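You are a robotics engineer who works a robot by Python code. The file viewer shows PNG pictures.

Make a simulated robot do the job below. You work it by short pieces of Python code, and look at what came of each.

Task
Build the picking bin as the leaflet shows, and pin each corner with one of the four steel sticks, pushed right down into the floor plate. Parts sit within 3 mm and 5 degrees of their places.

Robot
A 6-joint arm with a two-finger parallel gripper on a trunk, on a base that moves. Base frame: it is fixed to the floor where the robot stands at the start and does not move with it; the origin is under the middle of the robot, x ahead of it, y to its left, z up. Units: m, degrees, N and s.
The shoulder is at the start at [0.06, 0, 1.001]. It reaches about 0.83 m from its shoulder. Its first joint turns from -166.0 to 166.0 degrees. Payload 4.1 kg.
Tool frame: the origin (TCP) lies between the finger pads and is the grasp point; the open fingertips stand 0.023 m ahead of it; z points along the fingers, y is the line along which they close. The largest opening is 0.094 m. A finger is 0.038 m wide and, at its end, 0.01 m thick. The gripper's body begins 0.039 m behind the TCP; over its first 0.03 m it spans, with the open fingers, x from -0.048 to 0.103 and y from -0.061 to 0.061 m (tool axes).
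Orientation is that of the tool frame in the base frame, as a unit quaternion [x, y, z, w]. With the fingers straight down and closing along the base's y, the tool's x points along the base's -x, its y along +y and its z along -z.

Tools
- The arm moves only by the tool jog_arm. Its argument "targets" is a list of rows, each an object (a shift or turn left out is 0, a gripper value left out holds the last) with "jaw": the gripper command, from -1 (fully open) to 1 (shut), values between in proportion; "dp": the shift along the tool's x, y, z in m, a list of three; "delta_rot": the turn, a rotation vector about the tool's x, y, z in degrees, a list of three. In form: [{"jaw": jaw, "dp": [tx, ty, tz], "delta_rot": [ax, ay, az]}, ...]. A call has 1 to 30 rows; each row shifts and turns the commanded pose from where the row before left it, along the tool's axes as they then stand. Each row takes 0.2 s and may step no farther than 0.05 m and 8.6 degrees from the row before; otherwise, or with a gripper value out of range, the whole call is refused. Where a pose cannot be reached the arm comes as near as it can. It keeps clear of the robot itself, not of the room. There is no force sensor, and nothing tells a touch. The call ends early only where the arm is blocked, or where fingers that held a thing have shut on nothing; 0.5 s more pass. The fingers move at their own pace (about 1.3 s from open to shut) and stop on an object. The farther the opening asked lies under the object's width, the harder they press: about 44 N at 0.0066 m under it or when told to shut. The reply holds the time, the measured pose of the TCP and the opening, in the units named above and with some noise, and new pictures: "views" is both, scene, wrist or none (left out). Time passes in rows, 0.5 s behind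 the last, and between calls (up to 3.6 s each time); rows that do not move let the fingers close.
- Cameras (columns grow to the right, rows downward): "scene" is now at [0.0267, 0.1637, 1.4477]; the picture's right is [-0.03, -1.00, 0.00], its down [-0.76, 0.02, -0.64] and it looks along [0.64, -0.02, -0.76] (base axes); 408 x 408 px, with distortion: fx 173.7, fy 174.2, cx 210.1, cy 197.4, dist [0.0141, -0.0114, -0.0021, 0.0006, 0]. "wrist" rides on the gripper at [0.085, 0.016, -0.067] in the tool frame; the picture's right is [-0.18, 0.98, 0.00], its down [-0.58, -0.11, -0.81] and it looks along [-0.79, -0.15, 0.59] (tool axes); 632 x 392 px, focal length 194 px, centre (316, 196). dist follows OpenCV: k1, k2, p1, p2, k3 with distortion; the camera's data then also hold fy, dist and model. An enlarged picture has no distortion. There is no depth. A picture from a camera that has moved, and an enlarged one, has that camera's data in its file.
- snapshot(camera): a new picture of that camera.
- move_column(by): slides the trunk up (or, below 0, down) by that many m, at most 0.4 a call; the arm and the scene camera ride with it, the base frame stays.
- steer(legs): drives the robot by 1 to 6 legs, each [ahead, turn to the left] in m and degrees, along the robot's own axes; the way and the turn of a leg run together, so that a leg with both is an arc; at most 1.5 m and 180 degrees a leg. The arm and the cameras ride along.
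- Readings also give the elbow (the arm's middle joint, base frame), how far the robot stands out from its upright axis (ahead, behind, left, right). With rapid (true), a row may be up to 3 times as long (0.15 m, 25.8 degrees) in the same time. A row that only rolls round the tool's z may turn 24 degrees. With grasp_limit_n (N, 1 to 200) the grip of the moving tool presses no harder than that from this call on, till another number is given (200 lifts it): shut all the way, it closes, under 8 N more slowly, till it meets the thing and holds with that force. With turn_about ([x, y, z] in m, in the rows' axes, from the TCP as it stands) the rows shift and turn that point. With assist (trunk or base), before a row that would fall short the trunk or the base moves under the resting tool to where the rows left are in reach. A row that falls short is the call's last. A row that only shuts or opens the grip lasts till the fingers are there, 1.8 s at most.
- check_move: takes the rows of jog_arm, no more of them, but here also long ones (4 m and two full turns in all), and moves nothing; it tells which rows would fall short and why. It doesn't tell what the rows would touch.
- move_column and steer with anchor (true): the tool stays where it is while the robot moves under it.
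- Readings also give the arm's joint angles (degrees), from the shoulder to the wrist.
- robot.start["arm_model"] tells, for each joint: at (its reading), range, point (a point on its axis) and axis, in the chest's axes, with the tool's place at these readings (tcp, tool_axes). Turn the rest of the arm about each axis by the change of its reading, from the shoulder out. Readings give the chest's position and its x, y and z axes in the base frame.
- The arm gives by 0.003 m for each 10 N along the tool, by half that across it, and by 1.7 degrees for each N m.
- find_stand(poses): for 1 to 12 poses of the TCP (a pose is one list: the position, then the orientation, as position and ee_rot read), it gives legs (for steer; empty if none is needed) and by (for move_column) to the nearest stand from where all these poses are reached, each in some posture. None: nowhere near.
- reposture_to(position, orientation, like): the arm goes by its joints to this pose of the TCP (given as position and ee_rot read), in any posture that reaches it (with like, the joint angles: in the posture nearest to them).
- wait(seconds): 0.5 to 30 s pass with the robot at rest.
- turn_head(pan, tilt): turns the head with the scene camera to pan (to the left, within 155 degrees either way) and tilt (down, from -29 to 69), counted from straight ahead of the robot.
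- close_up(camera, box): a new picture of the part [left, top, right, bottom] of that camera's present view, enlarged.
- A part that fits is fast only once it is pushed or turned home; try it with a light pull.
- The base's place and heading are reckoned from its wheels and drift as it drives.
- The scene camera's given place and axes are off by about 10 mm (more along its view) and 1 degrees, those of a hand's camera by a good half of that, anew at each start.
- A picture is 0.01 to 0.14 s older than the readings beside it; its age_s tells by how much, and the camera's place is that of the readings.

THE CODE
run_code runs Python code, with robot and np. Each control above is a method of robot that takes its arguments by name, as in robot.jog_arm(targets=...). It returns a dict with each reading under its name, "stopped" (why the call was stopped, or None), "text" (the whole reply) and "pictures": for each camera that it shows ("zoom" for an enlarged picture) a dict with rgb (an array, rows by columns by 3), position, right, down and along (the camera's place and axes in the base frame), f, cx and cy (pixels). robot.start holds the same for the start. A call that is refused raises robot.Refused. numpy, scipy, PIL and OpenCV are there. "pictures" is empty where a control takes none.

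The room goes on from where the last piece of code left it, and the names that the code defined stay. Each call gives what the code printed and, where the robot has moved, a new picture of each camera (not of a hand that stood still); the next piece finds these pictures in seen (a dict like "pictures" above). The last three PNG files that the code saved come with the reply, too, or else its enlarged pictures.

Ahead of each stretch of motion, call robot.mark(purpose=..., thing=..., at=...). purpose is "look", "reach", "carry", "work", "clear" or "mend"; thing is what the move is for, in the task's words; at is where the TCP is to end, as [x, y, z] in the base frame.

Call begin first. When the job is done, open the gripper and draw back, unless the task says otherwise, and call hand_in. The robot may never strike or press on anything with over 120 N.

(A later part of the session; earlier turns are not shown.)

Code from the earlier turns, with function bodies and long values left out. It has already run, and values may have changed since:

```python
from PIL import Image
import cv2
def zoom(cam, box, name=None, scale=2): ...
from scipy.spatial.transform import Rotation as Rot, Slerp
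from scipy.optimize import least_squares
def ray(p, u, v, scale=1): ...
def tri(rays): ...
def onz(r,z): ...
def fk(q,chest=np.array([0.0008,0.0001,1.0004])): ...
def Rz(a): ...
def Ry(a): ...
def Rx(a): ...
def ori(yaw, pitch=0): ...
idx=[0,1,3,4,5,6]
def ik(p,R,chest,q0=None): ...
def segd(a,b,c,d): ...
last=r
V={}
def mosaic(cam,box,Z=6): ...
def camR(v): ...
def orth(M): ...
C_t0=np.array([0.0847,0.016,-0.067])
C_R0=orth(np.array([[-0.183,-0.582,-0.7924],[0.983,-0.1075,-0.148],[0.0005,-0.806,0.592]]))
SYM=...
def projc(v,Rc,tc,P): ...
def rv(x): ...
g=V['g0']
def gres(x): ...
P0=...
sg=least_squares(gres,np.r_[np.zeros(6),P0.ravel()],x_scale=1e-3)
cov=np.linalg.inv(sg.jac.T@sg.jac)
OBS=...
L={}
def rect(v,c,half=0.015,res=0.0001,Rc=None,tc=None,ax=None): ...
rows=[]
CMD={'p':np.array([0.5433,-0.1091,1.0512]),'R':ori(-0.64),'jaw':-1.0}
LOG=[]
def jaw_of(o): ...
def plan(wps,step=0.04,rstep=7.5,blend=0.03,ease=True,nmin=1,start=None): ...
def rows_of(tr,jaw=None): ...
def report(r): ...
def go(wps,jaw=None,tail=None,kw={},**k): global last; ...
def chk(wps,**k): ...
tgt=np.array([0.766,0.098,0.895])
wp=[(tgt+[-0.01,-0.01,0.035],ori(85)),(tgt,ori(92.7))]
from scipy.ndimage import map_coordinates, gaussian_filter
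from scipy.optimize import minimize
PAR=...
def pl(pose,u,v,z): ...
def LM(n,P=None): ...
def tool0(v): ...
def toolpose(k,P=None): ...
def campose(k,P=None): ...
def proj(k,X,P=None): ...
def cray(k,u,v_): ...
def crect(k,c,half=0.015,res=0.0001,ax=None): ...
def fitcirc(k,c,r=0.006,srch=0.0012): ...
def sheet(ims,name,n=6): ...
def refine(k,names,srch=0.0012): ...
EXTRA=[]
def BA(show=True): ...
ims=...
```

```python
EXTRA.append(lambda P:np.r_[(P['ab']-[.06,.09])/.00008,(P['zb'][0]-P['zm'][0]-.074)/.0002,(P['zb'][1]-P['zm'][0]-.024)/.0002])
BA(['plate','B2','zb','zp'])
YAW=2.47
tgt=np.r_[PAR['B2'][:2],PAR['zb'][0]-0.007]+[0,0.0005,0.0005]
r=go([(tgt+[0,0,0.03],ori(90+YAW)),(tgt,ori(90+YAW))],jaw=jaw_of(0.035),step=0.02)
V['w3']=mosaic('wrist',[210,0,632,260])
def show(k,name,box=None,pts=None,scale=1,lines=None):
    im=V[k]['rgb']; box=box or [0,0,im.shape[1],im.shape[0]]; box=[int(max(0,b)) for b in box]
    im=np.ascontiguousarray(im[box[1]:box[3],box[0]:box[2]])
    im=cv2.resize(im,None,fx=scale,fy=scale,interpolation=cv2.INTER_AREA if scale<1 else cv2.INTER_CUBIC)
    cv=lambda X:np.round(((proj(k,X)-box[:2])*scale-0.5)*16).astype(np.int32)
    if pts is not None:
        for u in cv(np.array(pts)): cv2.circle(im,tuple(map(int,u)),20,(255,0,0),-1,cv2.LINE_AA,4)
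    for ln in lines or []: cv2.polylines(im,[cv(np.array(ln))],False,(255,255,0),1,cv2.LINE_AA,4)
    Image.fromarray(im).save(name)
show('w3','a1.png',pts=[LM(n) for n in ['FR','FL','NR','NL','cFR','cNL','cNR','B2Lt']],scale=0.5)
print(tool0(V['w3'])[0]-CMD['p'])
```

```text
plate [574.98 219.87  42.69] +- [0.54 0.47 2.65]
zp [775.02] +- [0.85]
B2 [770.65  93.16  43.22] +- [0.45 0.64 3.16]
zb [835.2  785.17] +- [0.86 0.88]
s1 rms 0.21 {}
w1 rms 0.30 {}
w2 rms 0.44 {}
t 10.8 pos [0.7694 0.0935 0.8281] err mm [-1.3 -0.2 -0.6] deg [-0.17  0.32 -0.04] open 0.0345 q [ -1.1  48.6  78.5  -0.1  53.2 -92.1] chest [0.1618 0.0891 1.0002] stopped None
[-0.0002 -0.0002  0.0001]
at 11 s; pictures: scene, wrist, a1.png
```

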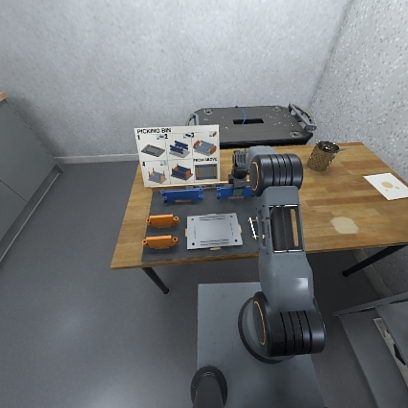

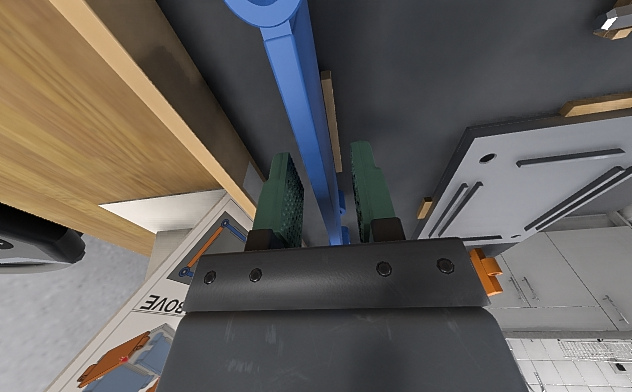

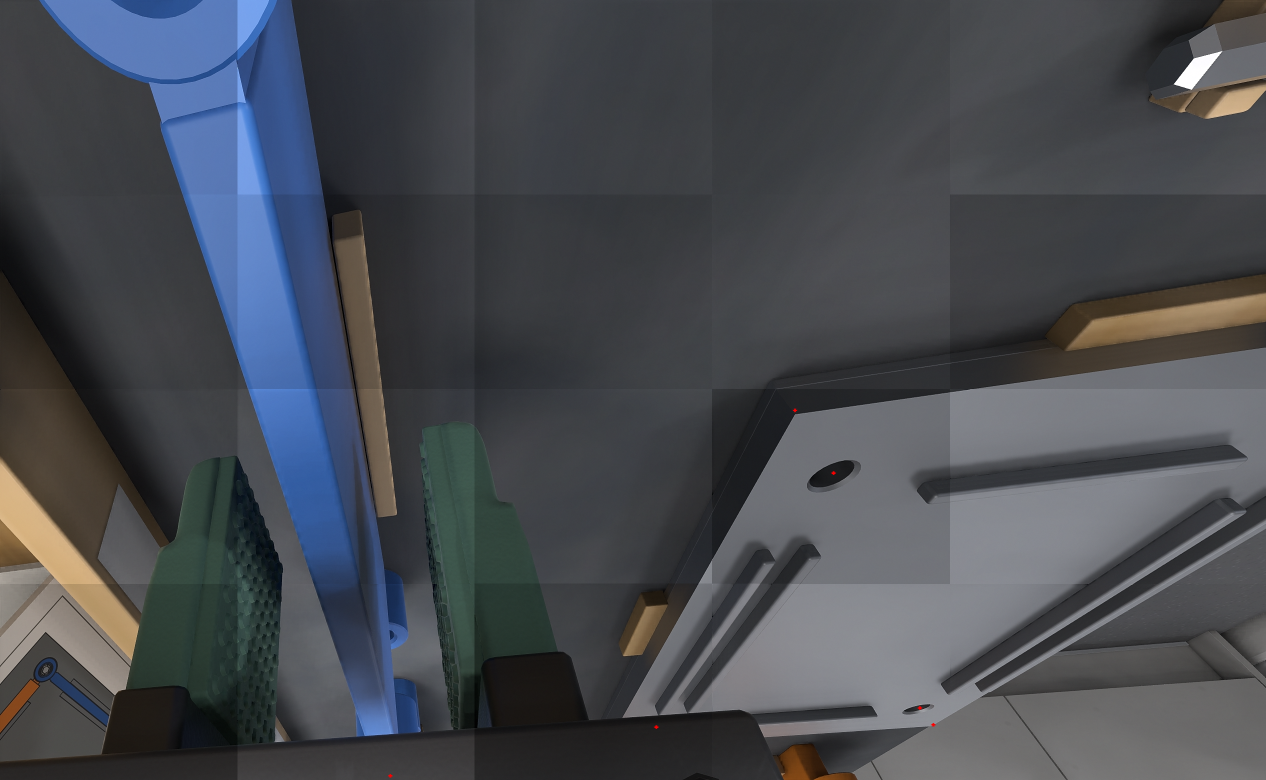

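```python
ims=refine('w3',['FR','NL']); OBS['w3']['cFR']=(1590.5,826.5)
BA(['plate','B2','zb','zp','v_w3','ct','cr'])
def intool(k,X):
    p,R=toolpose(k); return (np.array(X)-p)@R
print(intool('w3',[LM(n) for n in ['B2Lt','B2Rt','B2Ll','B2Rl']])*1e3)
def PP_(u,v,h=0): return pl(PAR['plate'],u,v,PAR['zp'][0]+h)
def axes():
    a=PAR['plate'][2]; return np.array([np.cos(a),np.sin(a),0]),np.array([-np.sin(a),np.cos(a),0]),np.array([0,0,1.])
U,Vv,Zz=axes()
def grid(im,step=20,col=(255,255,0)):
    im=im.copy(); h,w=im.shape[:2]; cy,cx=h//2,w//2
    for y in range(cy%step,h,step):
        for x in range(cx%step,w,step):
            big=(y-cy)%(5*step)==0 and (x-cx)%(5*step)==0
            if big: cv2.circle(im,(x,y),2,(255,0,0) if (x,y)!=(cx,cy) else (0,255,0),-1)
            else: im[y,x]=col
    return im
# rib ends: plane v=const
im0=crect('w2',PP_(0.04,-0.07,0),(0.035,0.035),0.0001,(-Vv,-U)); im1=crect('w1',PP_(0.04,-0.07,0),(0.035,0.035),0.0001,(-Vv,-U))
Image.fromarray(np.hstack([grid(im0,10),grid(im1,10)])).save('c2.png')
ims=[grid(crect(k,PP_(0.06,-0.06,0),(0.015,0.01),0.00005,(-U,-Zz))) for k in ['w1','w2','w3']]
sheet(ims,'c3.png',3)
```

```text
ct [ 6.73 -3.46  1.99] +- [0.58 0.35 0.77]
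cr [ 3.68 -8.42  8.4 ] +- [0.76 1.36 2.43]
plate [574.97 220.07  42.34] +- [0.49 0.45 2.55]
zp [775.39] +- [0.82]
B2 [770.59  93.28  42.81] +- [0.39 0.62 3.08]
zb [835.54 785.55] +- [0.83 0.85]
v_w3 [ 0.04 -0.17 -0.27  0.32 -0.25  1.5 ] +- [0.32 0.33 0.36 1.45 1.5  1.22]
s1 rms 0.22 {}
w1 rms 0.34 {}
w2 rms 0.44 {}
w3 rms 0.59 {}
[[-89.9297  -0.2402  -7.1651]
 [ 90.0418   0.0805  -6.9016]
 [-90.0024  -0.5133  42.8253]
 [ 89.9691  -0.1926  43.0888]]
at 11 s; pictures: c2.png, c3.png
```

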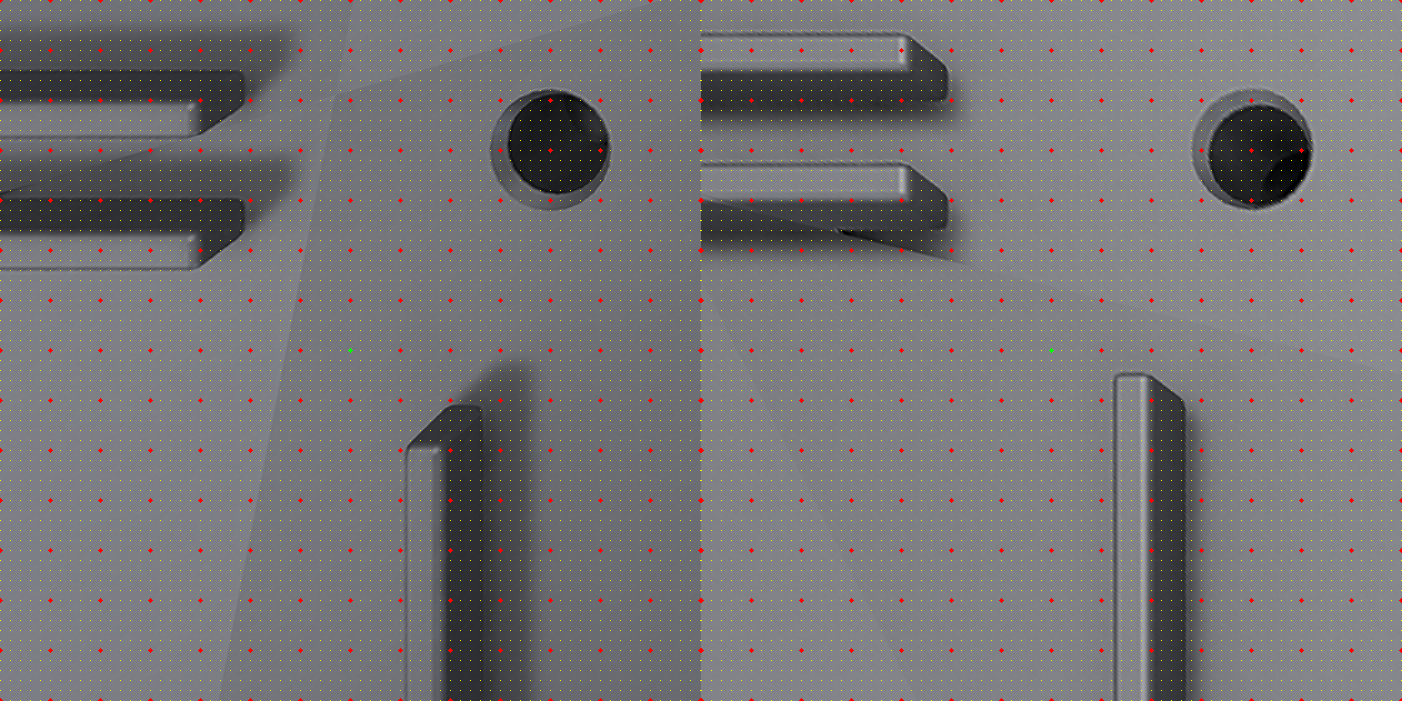

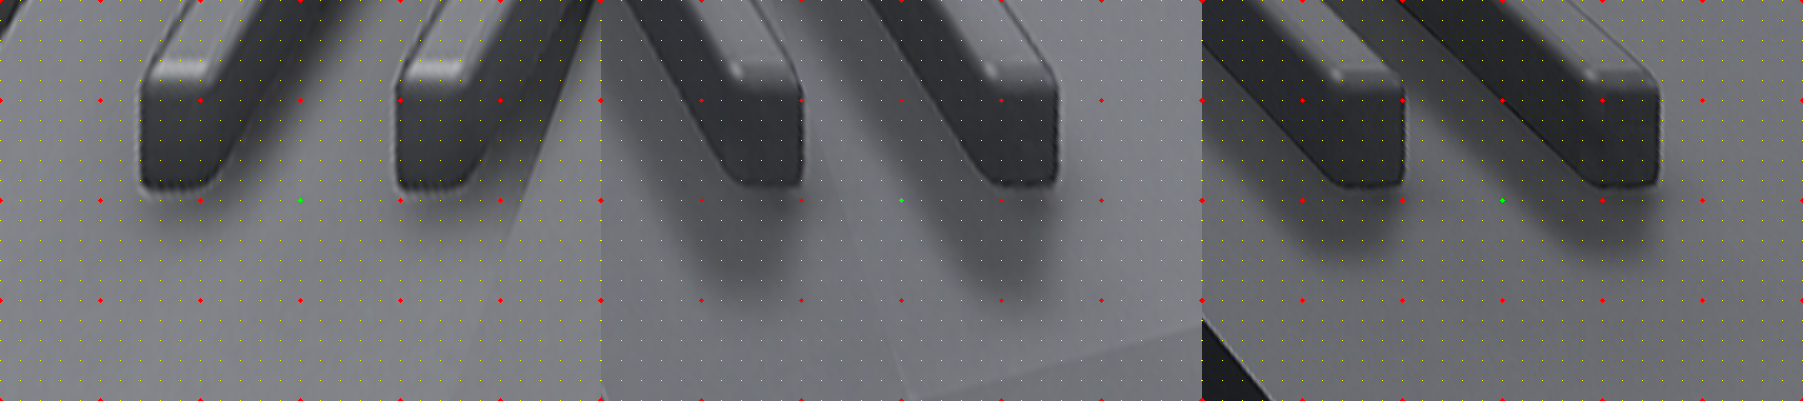

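```python
def grip(j,n=None):
    global last
    kw={} if n is None else {'grasp_limit_n':n}
    last=robot.jog_arm(targets=[{'jaw':float(j)}],**kw); report(last); return last
grip(1,35)
if 0.003<last['opening']<0.011:
    pB=PP_(-0.06,0,0.067)
    robot.mark(purpose='carry', thing='first blue wall', at=[float(a) for a in pB])
    p0=CMD['p'].copy(); Rw=ori(90+YAW)
    go([(p0+[0,0,0.055],Rw),(pB+[0,0,0.045],Rw),(pB+[0,0,0.011],Rw)],step=0.03,blend=0.025)
    V['w4']=mosaic('wrist',[0,0,530,260]); V['s4']=mosaic('scene',[170,185,262,262])
    show('w4','a1.png',pts=[LM(n) for n in ['FR','FL','NR','NL','cFR','cNL','cNR','cFL']],scale=0.5); show('s4','a2.png',scale=2)
```

```text
t 12.1 pos [0.7692 0.0936 0.8288] err mm [-1.5 -0.1  0.1] deg [-0.08 -0.08  0.12] open 0.0078 q [ -1.1  48.4  78.8  -0.1  52.7 -92. ] chest [0.1619 0.089  1.0002] stopped None
t 15.4 pos [0.5144 0.2177 0.8544] err mm [-0.6  0.2  1. ] deg [-0.08 -0.08  0.12] open 0.0077 q [-24.4  13.4 134.1  -0.2  32.5 -68.6] chest [0.1618 0.0891 1.0002] stopped None
at 15 s; pictures: scene, wrist, a1.png, a2.png
```

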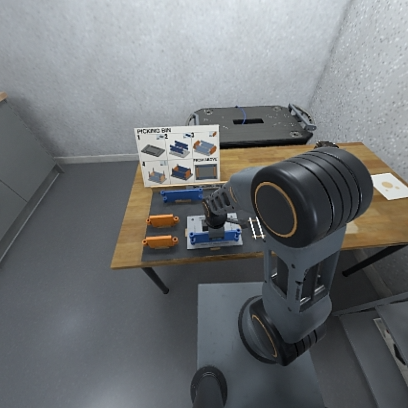

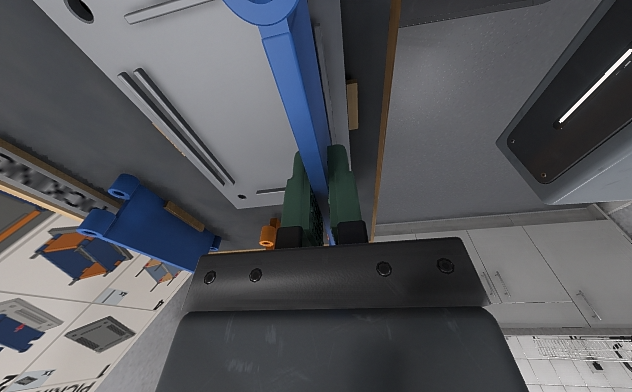

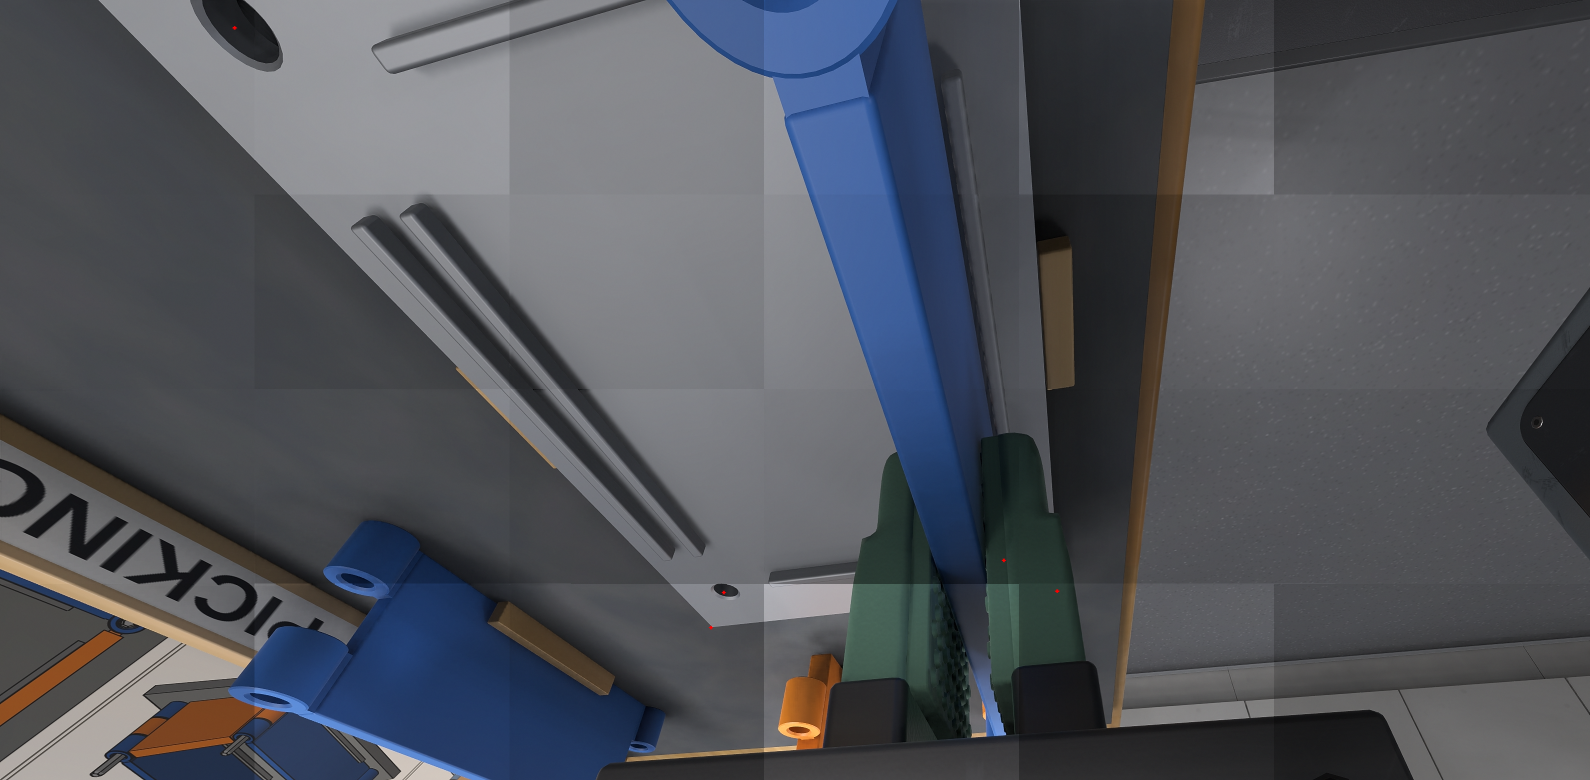

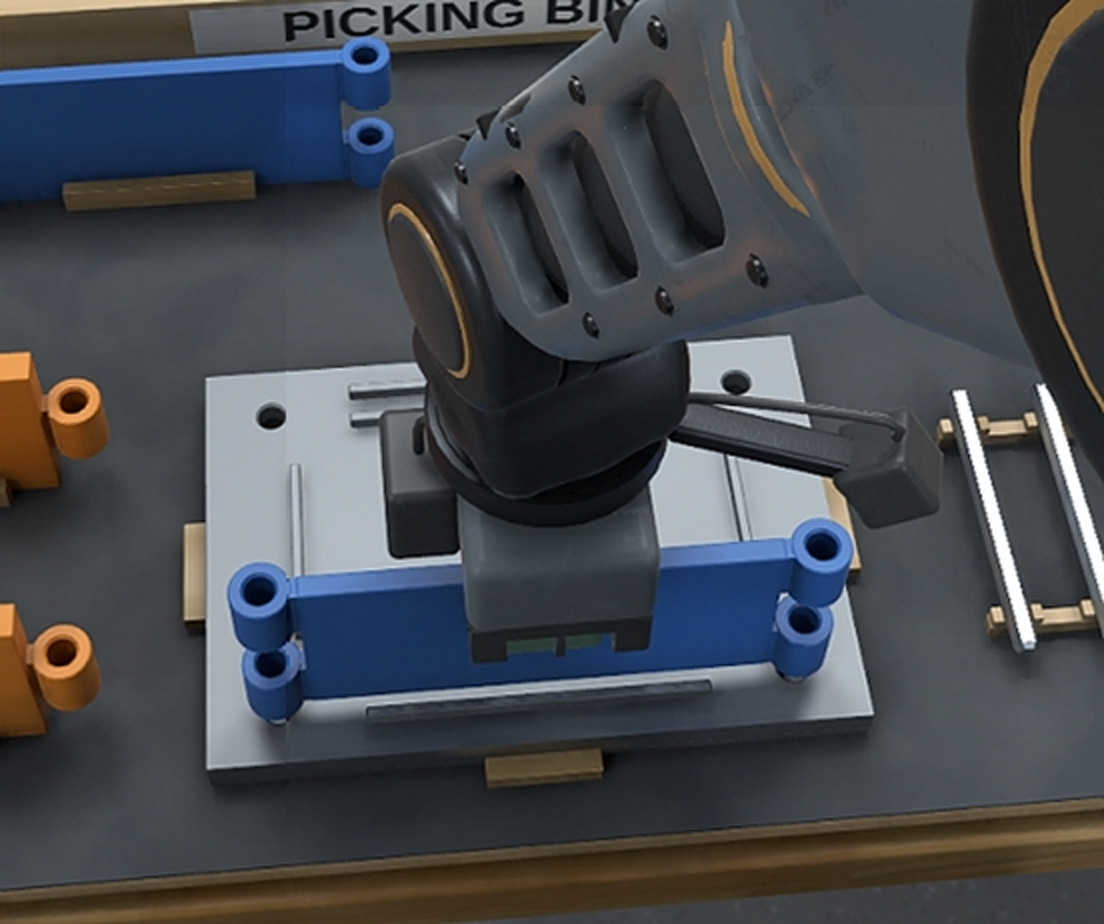

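```python
ims=refine('w4',['FR','FL','B1Rl','B1Rt','B1Ll','O1R'],srch=0.002); OBS['w4']['cFL']=(1426,1253)
BA(['plate','B2','zb','zp','v_w4','ct','cr'])
def inplate(X):
    U,Vv,Zz=axes(); return np.round((np.array(X)-PP_(0,0,0))@np.c_[U,Vv,Zz]*1e3,2)
def fromtool(k,X):
    p,R=toolpose(k); return np.array(X)@R.T+p
inh=np.array([[-.09,0,-.0071],[.09,0,-.0069],[-.09,0,.0429],[.09,0,.0431],[-.09,0,.0669],[.09,0,.0671]])
X=fromtool('w4',inh); print(inplate(X))
for x in list(X[:4])+[LM('FL'),LM('FR')]:
    cc,im=fitcirc('s4',x,srch=0.002); print('scene',inplate(cc)); ims.append(cv2.resize(im[30:270,30:270],(160,160)))
sheet(ims,'c1.png')
U,Vv,Zz=axes()
ims=[]
for k in ['w3','w4']:
    p,R=toolpose(k); ims.append(grid(crect(k,fromtool(k,[0.08,0,-0.007]),(0.0125,0.0125),0.00005,(R[:,1],-R[:,0]))))
ims.append(grid(crect('w4',PP_(-0.06,-0.0595,0.005),(0.0125,0.0125),0.00005,(-U,-Zz))))
sheet(ims,'c2.png')
```

```text
ct [ 6.81 -3.44  1.97] +- [0.45 0.24 0.7 ]
cr [ 3.81 -8.74  8.52] +- [0.63 1.14 1.58]
plate [574.81 220.08  42.85] +- [0.34 0.43 1.55]
zp [775.3] +- [0.75]
B2 [770.5   93.33  43.14] +- [0.36 0.52 2.34]
zb [835.47 785.46] +- [0.76 0.78]
v_w4 [ 0.19 -0.07  0.1   0.92 -0.64 -1.  ] +- [0.32 0.35 0.3  1.26 1.23 1.2 ]
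s1 rms 0.23 {}
w1 rms 0.32 {}
w2 rms 0.44 {}
w3 rms 0.60 {}
w4 rms 0.27 {}
[[-60.31  90.09  86.05]
 [-60.05 -89.91  86.08]
 [-60.23  90.03  36.05]
 [-59.97 -89.97  36.08]
 [-60.19  90.    12.05]
 [-59.93 -90.    12.08]]
scene [-59.97  89.8   86.05]
scene [-59.71 -90.14  86.08]
scene [-59.84  89.71  36.05]
scene [-59.59 -90.39  36.08]
scene [60.31 90.03  0.  ]
scene [ 60.15 -90.15   0.  ]
at 15 s; pictures: c1.png, c2.png
```

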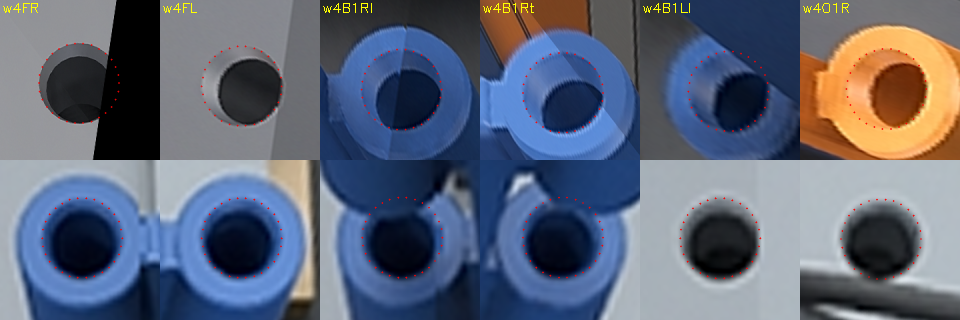

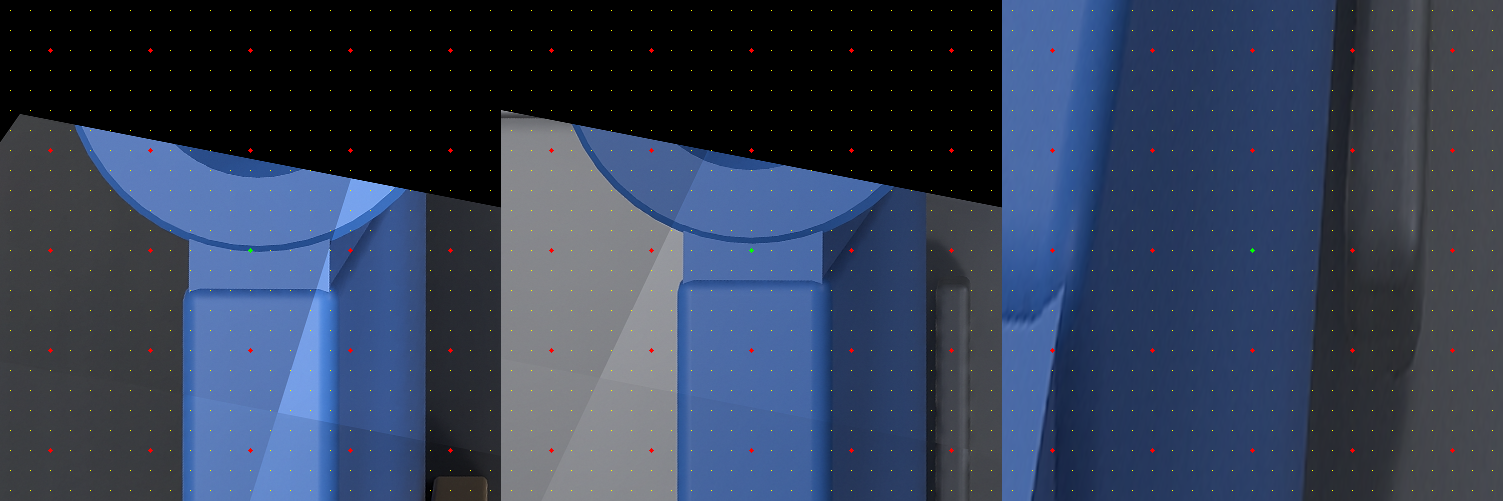

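```python
go([(CMD['p']+[0,0.0002,-0.0123],CMD['R'])],step=0.004)
V['w5']=mosaic('wrist',[0,0,420,260]); V['s5']=mosaic('scene',[170,185,262,262])
ims=refine('w5',['FR','FL','B1Rl','B1Rt'],srch=0.002)
BA(['plate','zp','v_w5'])
X=fromtool('w5',inh); print(inplate(X))
for x in list(X[:4])+[LM('FL'),LM('FR')]:
    cc,im=fitcirc('s5',x,srch=0.002); print('scene',inplate(cc)); ims.append(cv2.resize(im[30:270,30:270],(160,160)))
sheet(ims,'c1.png',5)
```

```text
t 16.5 pos [0.5146 0.2182 0.8432] err mm [-0.4  0.5  2.1] deg [-0.08 -0.08  0.12] open 0.0077 q [-24.5  15.4 134.2  -0.2  30.4 -68.5] chest [0.1617 0.089  1.0003] stopped None
plate [574.92 220.09  42.62] +- [0.29 0.42 1.36]
zp [775.47] +- [0.73]
v_w5 [-0.14 -0.06 -0.33  0.43  0.44 -0.78] +- [0.28 0.28 0.3  1.31 1.2  1.15]
s1 rms 0.23 {}
w1 rms 0.32 {}
w2 rms 0.45 {}
w3 rms 0.61 {}
w4 rms 0.26 {}
w5 rms 0.14 {}
[[-60.22  90.48  74.69]
 [-59.84 -89.52  74.7 ]
 [-60.16  90.42  24.69]
 [-59.79 -89.58  24.7 ]
 [-60.14  90.39   0.69]
 [-59.76 -89.61   0.7 ]]
scene [-59.83  90.36  74.69]
scene [-59.52 -89.47  74.7 ]
scene [-59.4   90.3   24.69]
scene [-59.54 -89.51  24.7 ]
scene [60.33 89.95  0.  ]
scene [ 60.14 -90.21   0.  ]
at 17 s; pictures: scene, wrist, c1.png
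```

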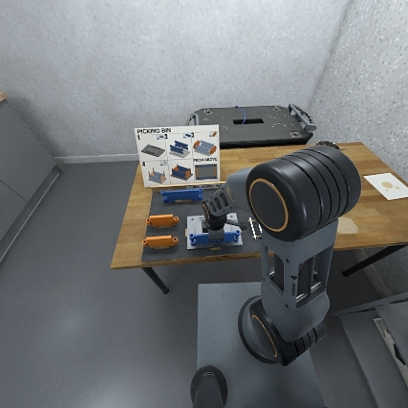

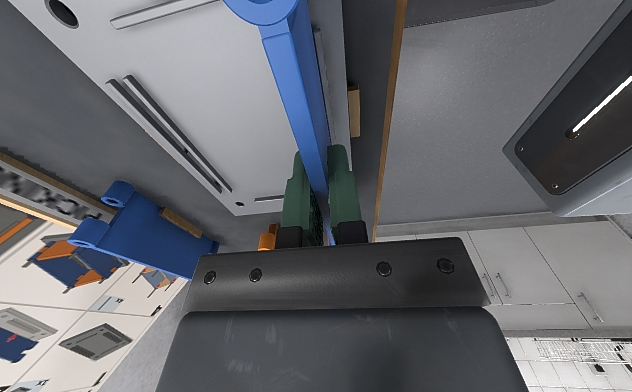

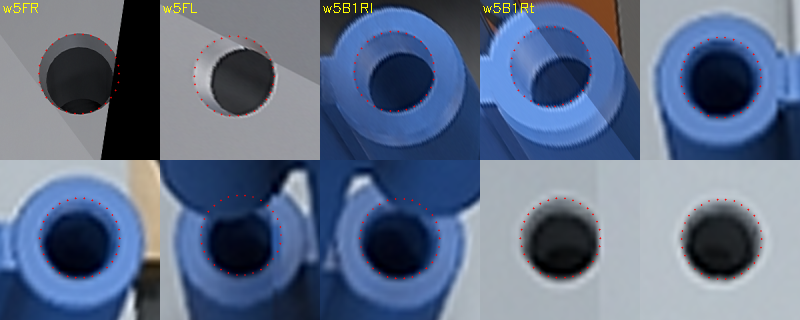

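```python
fl=lambda p:[float(a) for a in p]
p0=CMD['p'].copy()
robot.mark(purpose='clear', thing='first blue wall', at=fl(p0+[0,0,0.05]))
grip(jaw_of(0.035))
tgt=np.r_[PAR['B1'][:2],PAR['zb'][0]-0.007]+[0.0005,0.0003,0.0003]
robot.mark(purpose='reach', thing='second blue wall', at=fl(tgt))
go([(p0+[0,0,0.065],Rw),(tgt+[0,0,0.07],Rw),(tgt,Rw)],step=0.035,blend=0.028)
V['w6']=mosaic('wrist',[210,0,632,260]); V['s6']=mosaic('scene',[135,175,262,262])
show('w6','a1.png',pts=[LM(n) for n in ['O1R','O2R']],scale=0.5); show('s6','a2.png',scale=1.5)
ims=[]
for k in ['w3','w6']:
    p,R=toolpose(k); ims.append(grid(crect(k,fromtool(k,[0.08,0,-0.007]),(0.0125,0.0125),0.00005,(R[:,1],-R[:,0]))))
sheet(ims,'c2.png')
print(intool('w6',[LM(n) for n in ['B1Lt','B1Rt','B1Ll','B1Rl']])*1e3)
for x in [PP_(-.06,s*.09,h) for h in (.074,.024) for s in (1,-1)]+[LM('FL'),LM('FR')]:
    cc,im=fitcirc('s6',x,srch=0.002); print('scene',inplate(cc))
```

```text
t 17.3 pos [0.5132 0.2186 0.8408] err mm [-1.8  0.9 -0.3] deg [0.   0.   0.12] open 0.0346 q [-24.5  15.6 134.2  -0.2  30.2 -68.6] chest [0.1618 0.0891 1.0001] stopped None
t 20.6 pos [0.7573 0.3644 0.8286] err mm [-2.2  1.1 -0.3] deg [-0.08 -0.08  0.12] open 0.0346 q [-27.8  59.4  58.   -0.1  62.7 -65.4] chest [0.1618 0.0891 1.0002] stopped None
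[[-88.8501  -1.2883  -6.8084]
 [ 91.148   -0.6268  -6.5446]
 [-88.9234  -1.2733  43.1835]
 [ 91.0746  -0.6118  43.4473]]
scene [-59.49  90.54  74.  ]
scene [-60.82 -89.05  74.  ]
scene [-59.19  90.38  24.  ]
scene [-57.89 -91.54  24.  ]
scene [60.57 89.88  0.  ]
scene [ 58.93 -92.67   0.  ]
at 21 s; pictures: scene, wrist, a1.png, a2.png, c2.png
```

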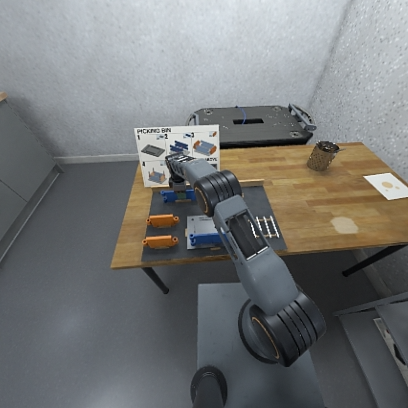

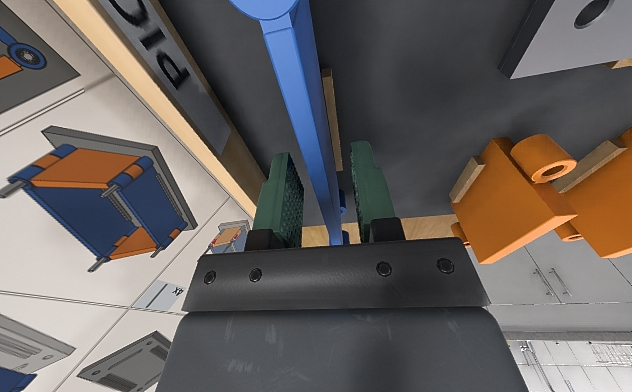

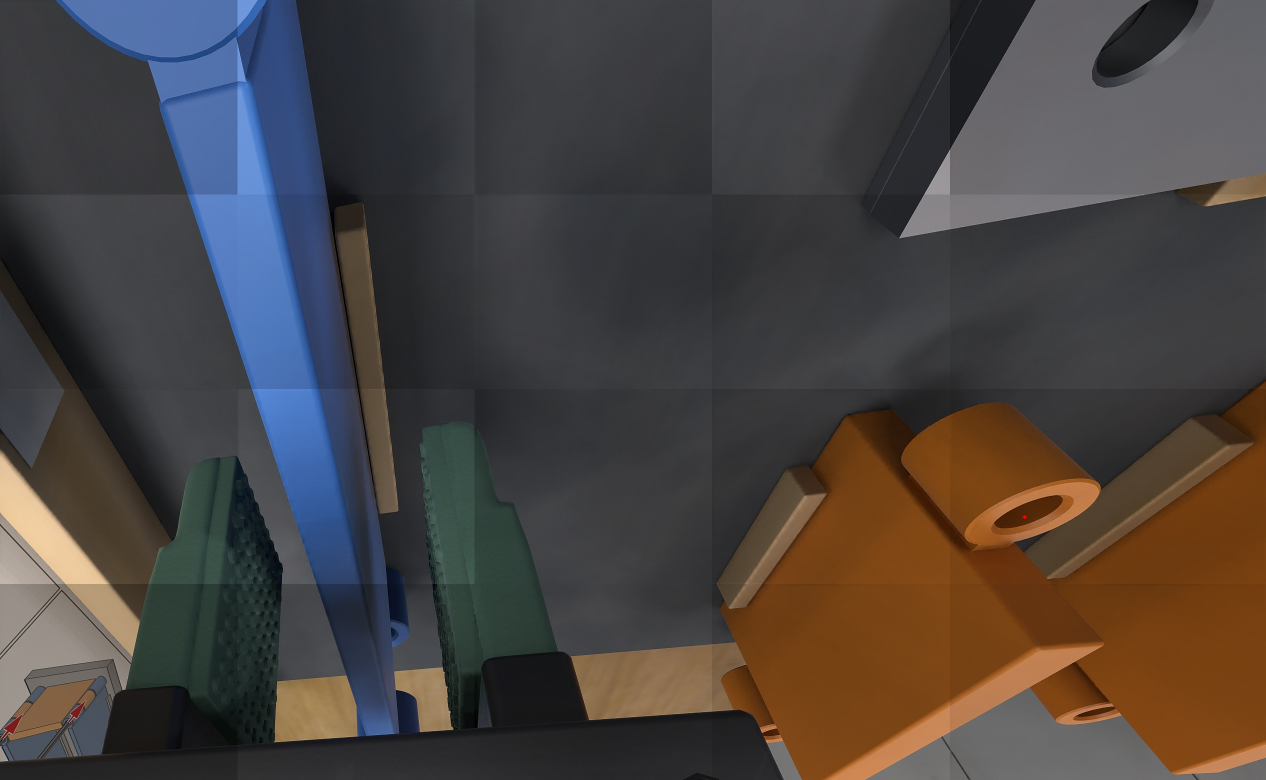

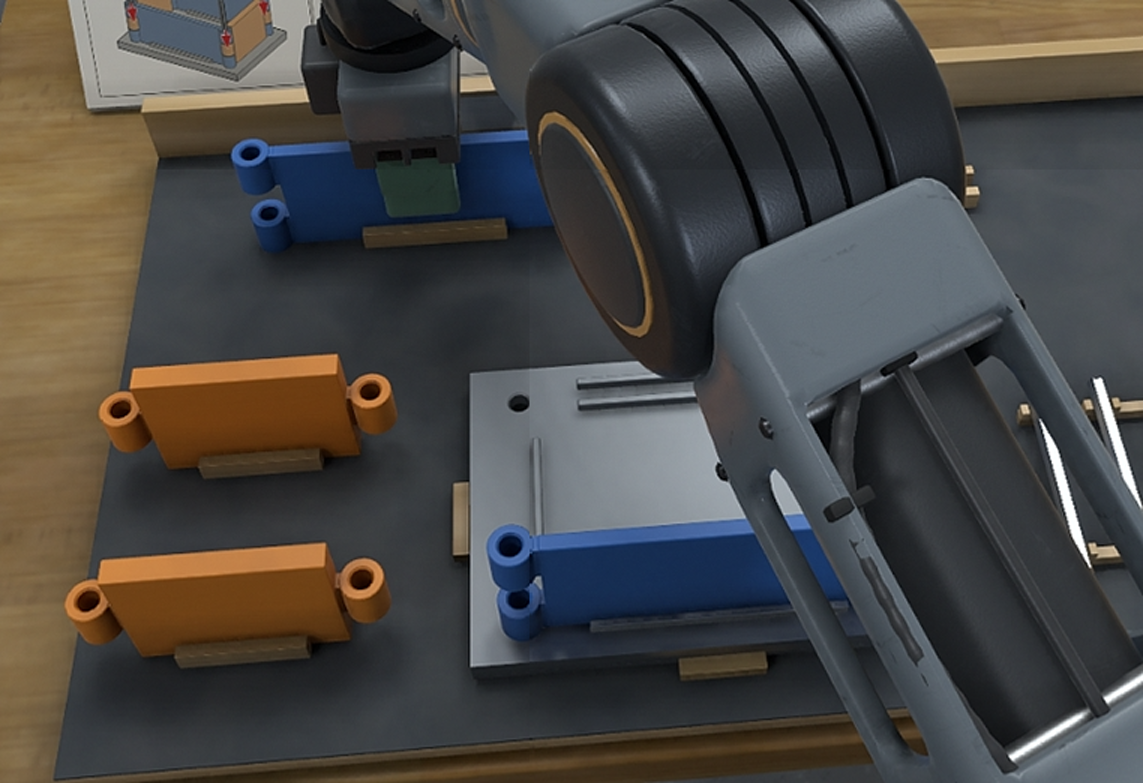

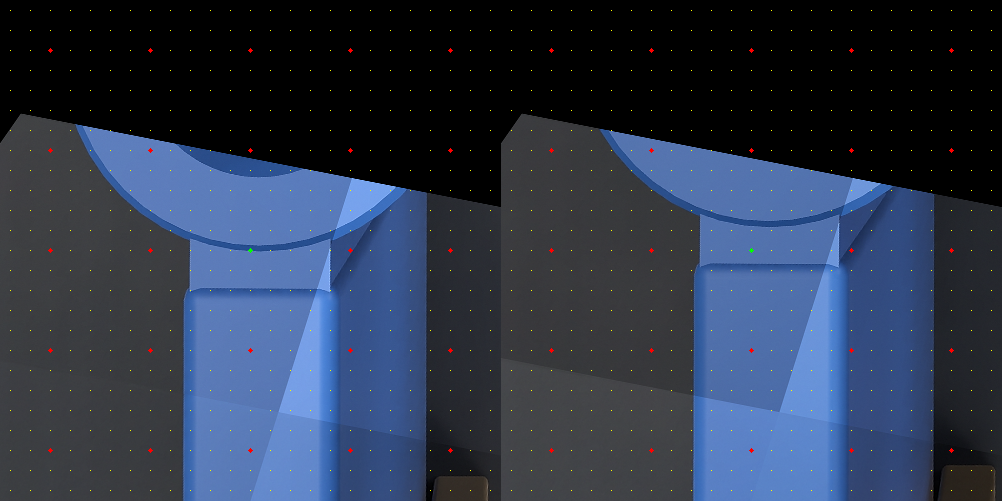

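```python
ims=refine('w6',['O1R','FL'],srch=0.003); OBS['w6']['cFL']=(1799,476); OBS['w6']['B1Rt']=tuple(proj('w6',fromtool('w6',[.0912,.0009,-.007]))[0])
OBS['w3']['B2Rt']=tuple(proj('w3',fromtool('w3',[.08995,.00045,-.007]))[0])
BA(['plate','zp','v_w6','B1','O1','O2','ct','cr']); print(intool('w6',[LM(n) for n in ['B1Lt','B1Rt','B1Ll','B1Rl']])*1e3)
grip(1,35)
if 0.003<last['opening']<0.011:
    pB=PP_(0.06,0.0008,0.067)+[0.0006,0,0]
    robot.mark(purpose='carry', thing='second blue wall', at=fl(pB))
    p0=CMD['p'].copy()
    go([(p0+[0,0,0.055],Rw),(pB+[0,0,0.045],Rw),(pB+[0,0,0.011],Rw)],step=0.03,blend=0.025)
    V['w7']=mosaic('wrist',[210,0,632,260]); V['s7']=mosaic('scene',[170,185,262,262])
    show('w7','a1.png',pts=[LM(n) for n in ['FR','FL','NR','NL','cFR','cNL','cNR','cFL','O1R','O2R']],scale=0.5); show('s7','a2.png',scale=1.5)
    ims=[]
    for k in ['w4','w7']:
        p,R=toolpose(k); ims.append(grid(crect(k,fromtool(k,[0.08,0,-0.007]),(0.0125,0.0125),0.00005,(R[:,1],-R[:,0]))))
    sheet(ims,'c2.png')
```

```text
ct [ 6.77 -3.53  2.03] +- [0.42 0.2  0.68]
cr [ 3.58 -8.85  7.69] +- [0.57 0.96 1.26]
plate [574.6  220.05  43.69] +- [0.26 0.4  1.21]
zp [775.41] +- [0.72]
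B1 [758.47 363.07  42.99] +- [0.38 0.51 1.94]
O1 [614.96 441.78  43.1 ] +- [0.46 0.49 4.37]
O2 [515.19 437.58  43.92] +- [0.47 0.54 4.07]
v_w6 [ 0.72  0.1   0.04  0.25 -0.26  1.08] +- [0.32 0.26 0.27 1.5  1.52 1.19]
s1 rms 0.23 {}
w1 rms 0.31 {}
w2 rms 0.46 {}
w3 rms 0.57 {}
w4 rms 0.30 {}
w5 rms 0.13 {}
w6 rms 0.15 {}
[[-88.8289  -0.0462  -6.6459]
 [ 91.1209   0.6699  -6.4243]
 [-88.8906  -0.0177  43.3266]
 [ 91.0593   0.6984  43.5482]]
t 22.2 pos [0.7574 0.3642 0.8286] err mm [-2.1  0.9 -0.3] deg [-0.16 -0.    0.12] open 0.0077 q [-27.8  59.3  58.   -0.2  62.7 -65.4] chest [0.1619 0.0892 1.0002] stopped None
t 24.9 pos [0.6354 0.2226 0.8542] err mm [ 0.3 -0.9  0.8] deg [-0.16 -0.    0.12] open 0.0077 q [-18.6  28.6 109.3  -0.2  42.1 -74.5] chest [0.1619 0.0891 1.0002] stopped None
at 25 s; pictures: scene, wrist, a1.png, a2.png, c2.png
```

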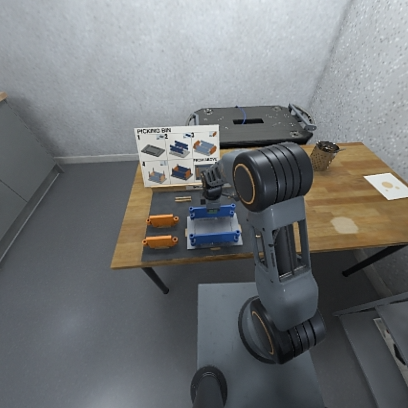

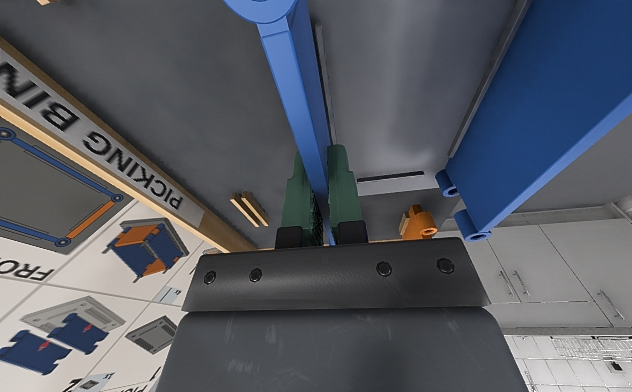

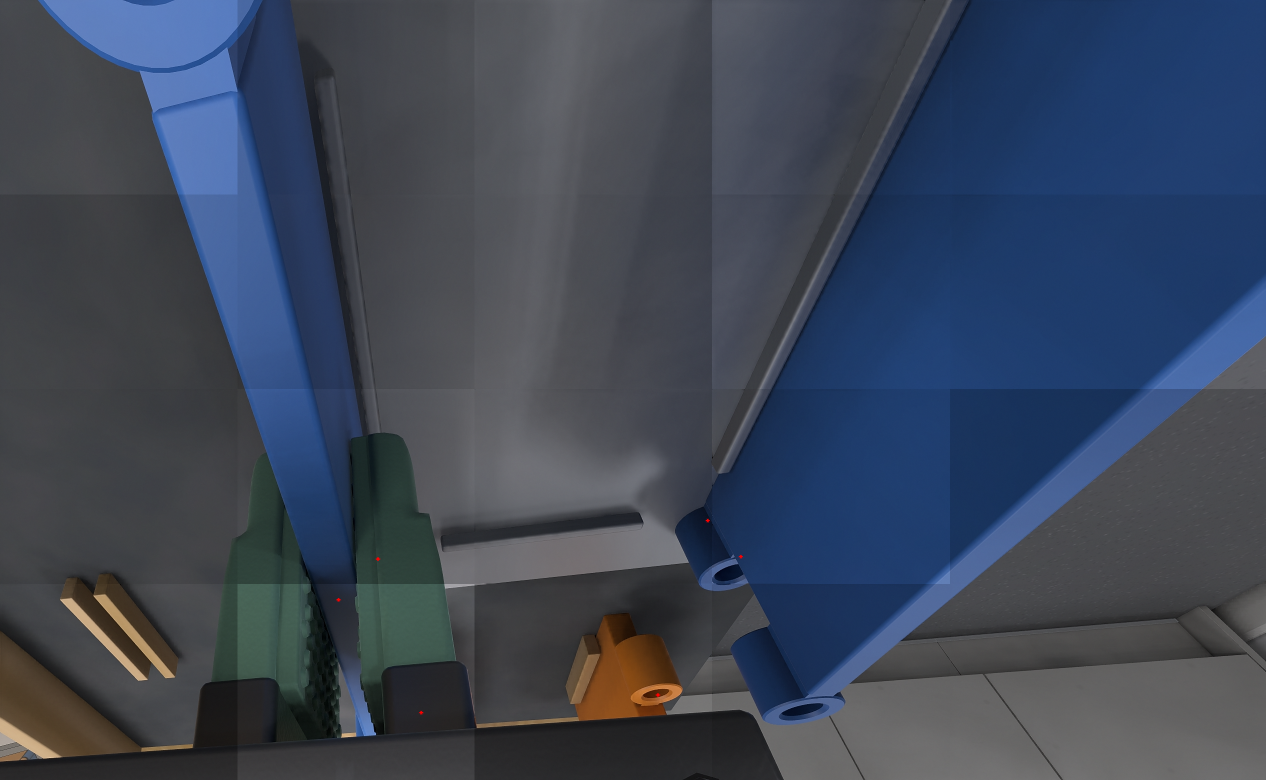

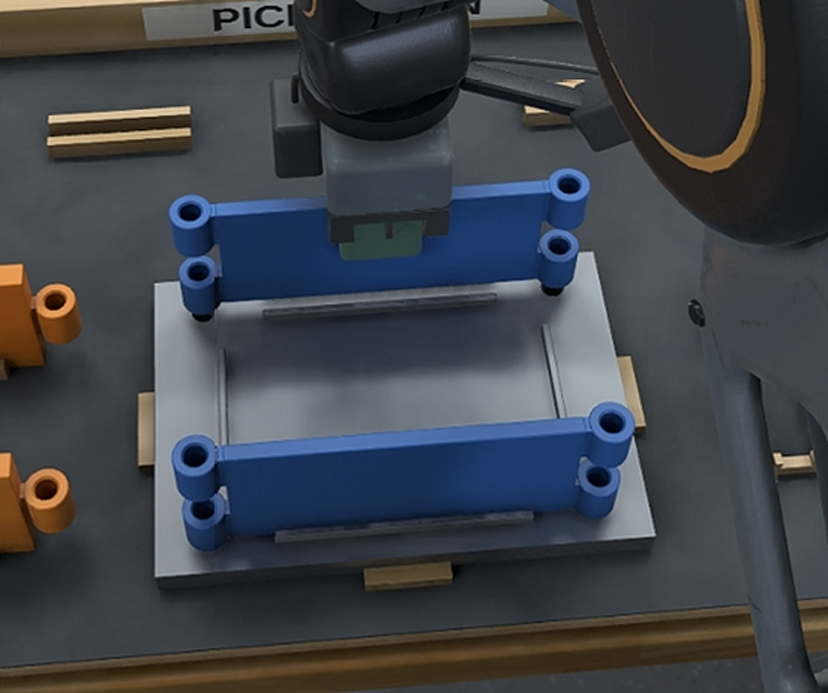

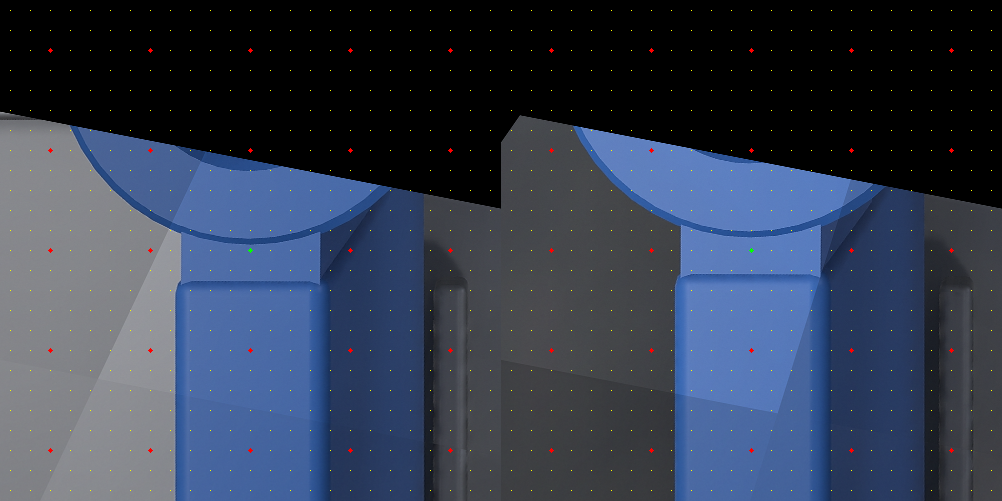

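```python
inh2=inh+[0.0005,0,0.0003]
X=fromtool('w7',inh2); print(inplate(X))
for x in list(X[:4])+[PP_(-.06,s*.09,h) for h in (.074,.024) for s in (1,-1)]:
    cc,im=fitcirc('s7',x,srch=0.002); print('scene',inplate(cc))
U,Vv,Zz=axes()
ims=[grid(crect(k,PP_(u,-0.02,0.006),(0.02,0.05),0.0001,(-U,Vv)),10) for k,u in [('w4',-.06),('w7',.06)]]
sheet(ims,'c2.png')
```

```text
[[ 61.08  89.74  85.74]
 [ 61.37 -90.25  85.87]
 [ 61.05  89.65  35.74]
 [ 61.34 -90.35  35.87]
 [ 61.04  89.61  11.74]
 [ 61.32 -90.39  11.87]]
scene [60.85 89.42 85.74]
scene [ 61.04 -90.48  85.87]
scene [60.91 89.57 35.74]
scene [ 61.04 -90.59  35.87]
scene [-59.58  90.44  74.  ]
scene [-59.17 -89.59  74.  ]
scene [-59.21  90.45  24.  ]
scene [-59.23 -89.6   24.  ]
at 25 s; pictures: c2.png
```

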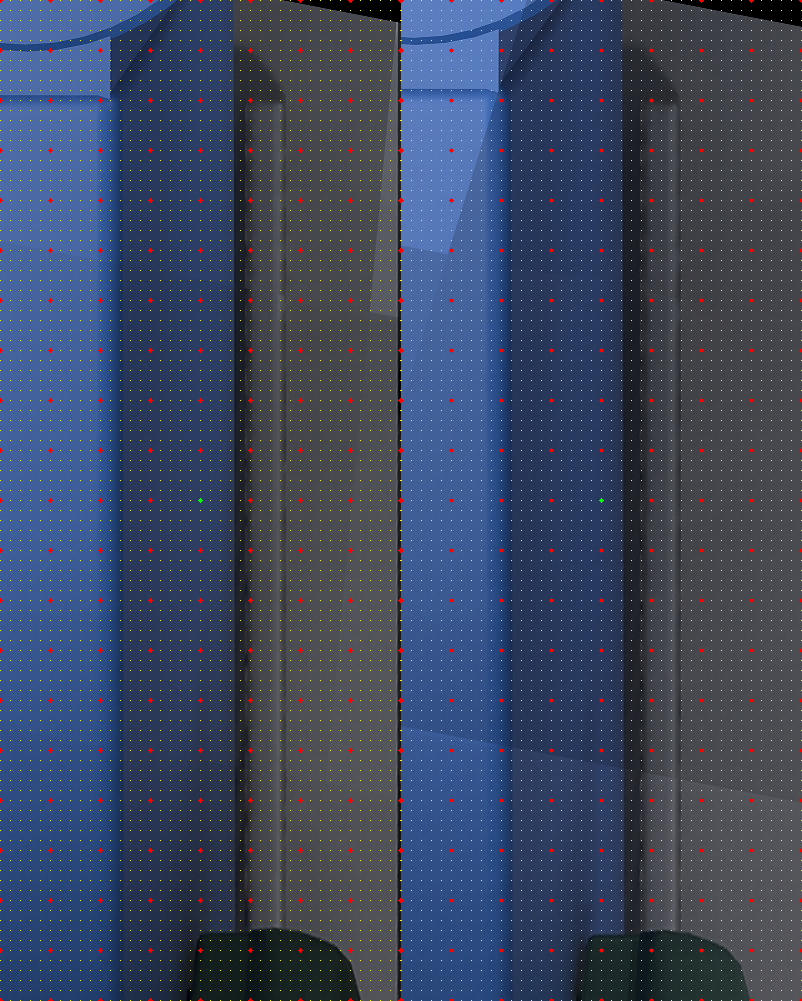

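```python
d=-0.0006*U+0.0005*Vv
go([(CMD['p']+d+[0,0,-0.002],CMD['R']),(CMD['p']+d+[0,0,-0.012],CMD['R'])],step=0.004)
V['s8']=mosaic('scene',[170,185,262,262])
def knuck(k,hs=(.074,.024),us=(1,-1),vs=(1,-1),name=None):
    ims=[]
    for su in us:
        for s in vs:
            for h in hs:
                cc,im=fitcirc(k,PP_(.06*su,s*.09,h),srch=0.002); print(k,inplate(cc)); ims.append(cv2.resize(im[30:270,30:270],(160,160)))
    if name: sheet(ims,name,8)
knuck('s8',name='c1.png')
```

```text
t 26.2 pos [0.6332 0.2241 0.8438] err mm [-1.3  0.2  2.4] deg [-0.16 -0.    0.12] open 0.0077 q [-18.8  30.  109.6  -0.2  40.5 -74.3] chest [0.1619 0.0891 1.0002] stopped None
s8 [60.13 90.6  74.  ]
s8 [60.24 90.57 24.  ]
s8 [ 60.45 -89.47  74.  ]
s8 [ 60.45 -89.5   24.  ]
s8 [-59.6   90.43  74.  ]
s8 [-59.27  90.43  24.  ]
s8 [-59.17 -89.6   74.  ]
s8 [-59.19 -89.68  24.  ]
at 26 s; pictures: scene, wrist, c1.png
```

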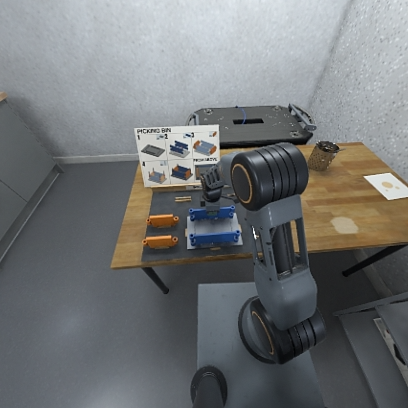

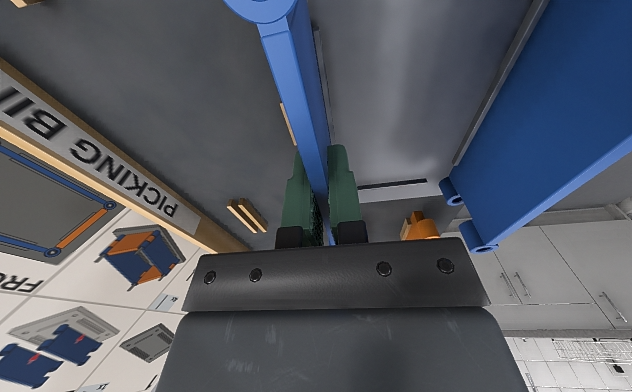

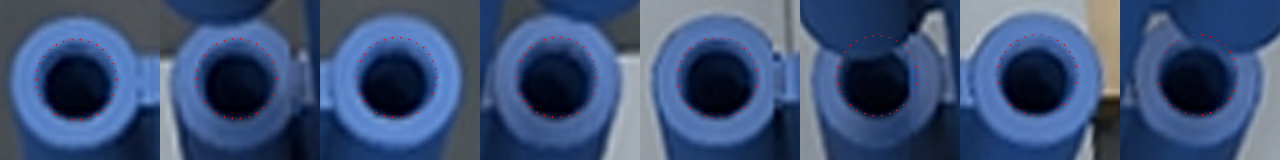

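```python
p0=CMD['p'].copy()
robot.mark(purpose='clear', thing='second blue wall', at=fl(p0+[0,0,0.05]))
grip(jaw_of(0.038))
tgt=np.r_[PAR['O1'][:2],PAR['zb'][0]-0.007]+[0.0008,0.0,0.0003]
robot.mark(purpose='reach', thing='first orange wall', at=fl(tgt))
go([(p0+[0,0,0.065],Rw),(tgt+[0,0,0.075],Rw),(tgt,Rw)],step=0.035,blend=0.028)
V['w9']=mosaic('wrist',[105,0,632,260]); V['s9']=mosaic('scene',[135,185,262,262])
show('w9','a1.png',pts=[LM(n) for n in ['O1R','O2R','O2L']],scale=0.4)
print(intool('w9',[LM(n) for n in ['O1L','O1R']])*1e3)
knuck('s9',name='c1.png')
```

```text
t 27.2 pos [0.6333 0.224  0.8435] err mm [-1.2  0.1  2.1] deg [-0.16 -0.    0.12] open 0.0375 q [-18.8  30.  109.6  -0.2  40.4 -74.3] chest [0.1618 0.0891 1.0002] stopped None
t 30.1 pos [0.6149 0.4424 0.83  ] err mm [-0.9  0.6  1.2] deg [-0.16 -0.    0.12] open 0.0375 q [-42.6  45.1  84.9  -0.2  50.1 -50.6] chest [0.1618 0.0891 1.0002] stopped None
[[-60.2805   0.3416  18.6475]
 [ 59.7077   0.5993  18.8914]]
s9 [61.1 89.5 74. ]
s9 [58.32 88.46 24.  ]
s9 [ 58.14 -91.05  74.  ]
s9 [ 60.93 -90.93  24.  ]
s9 [-59.6   90.39  74.  ]
s9 [-59.26  90.39  24.  ]
s9 [-61.16 -87.95  74.  ]
s9 [-58.45 -91.33  24.  ]
at 30 s; pictures: scene, wrist, a1.png, c1.png
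```

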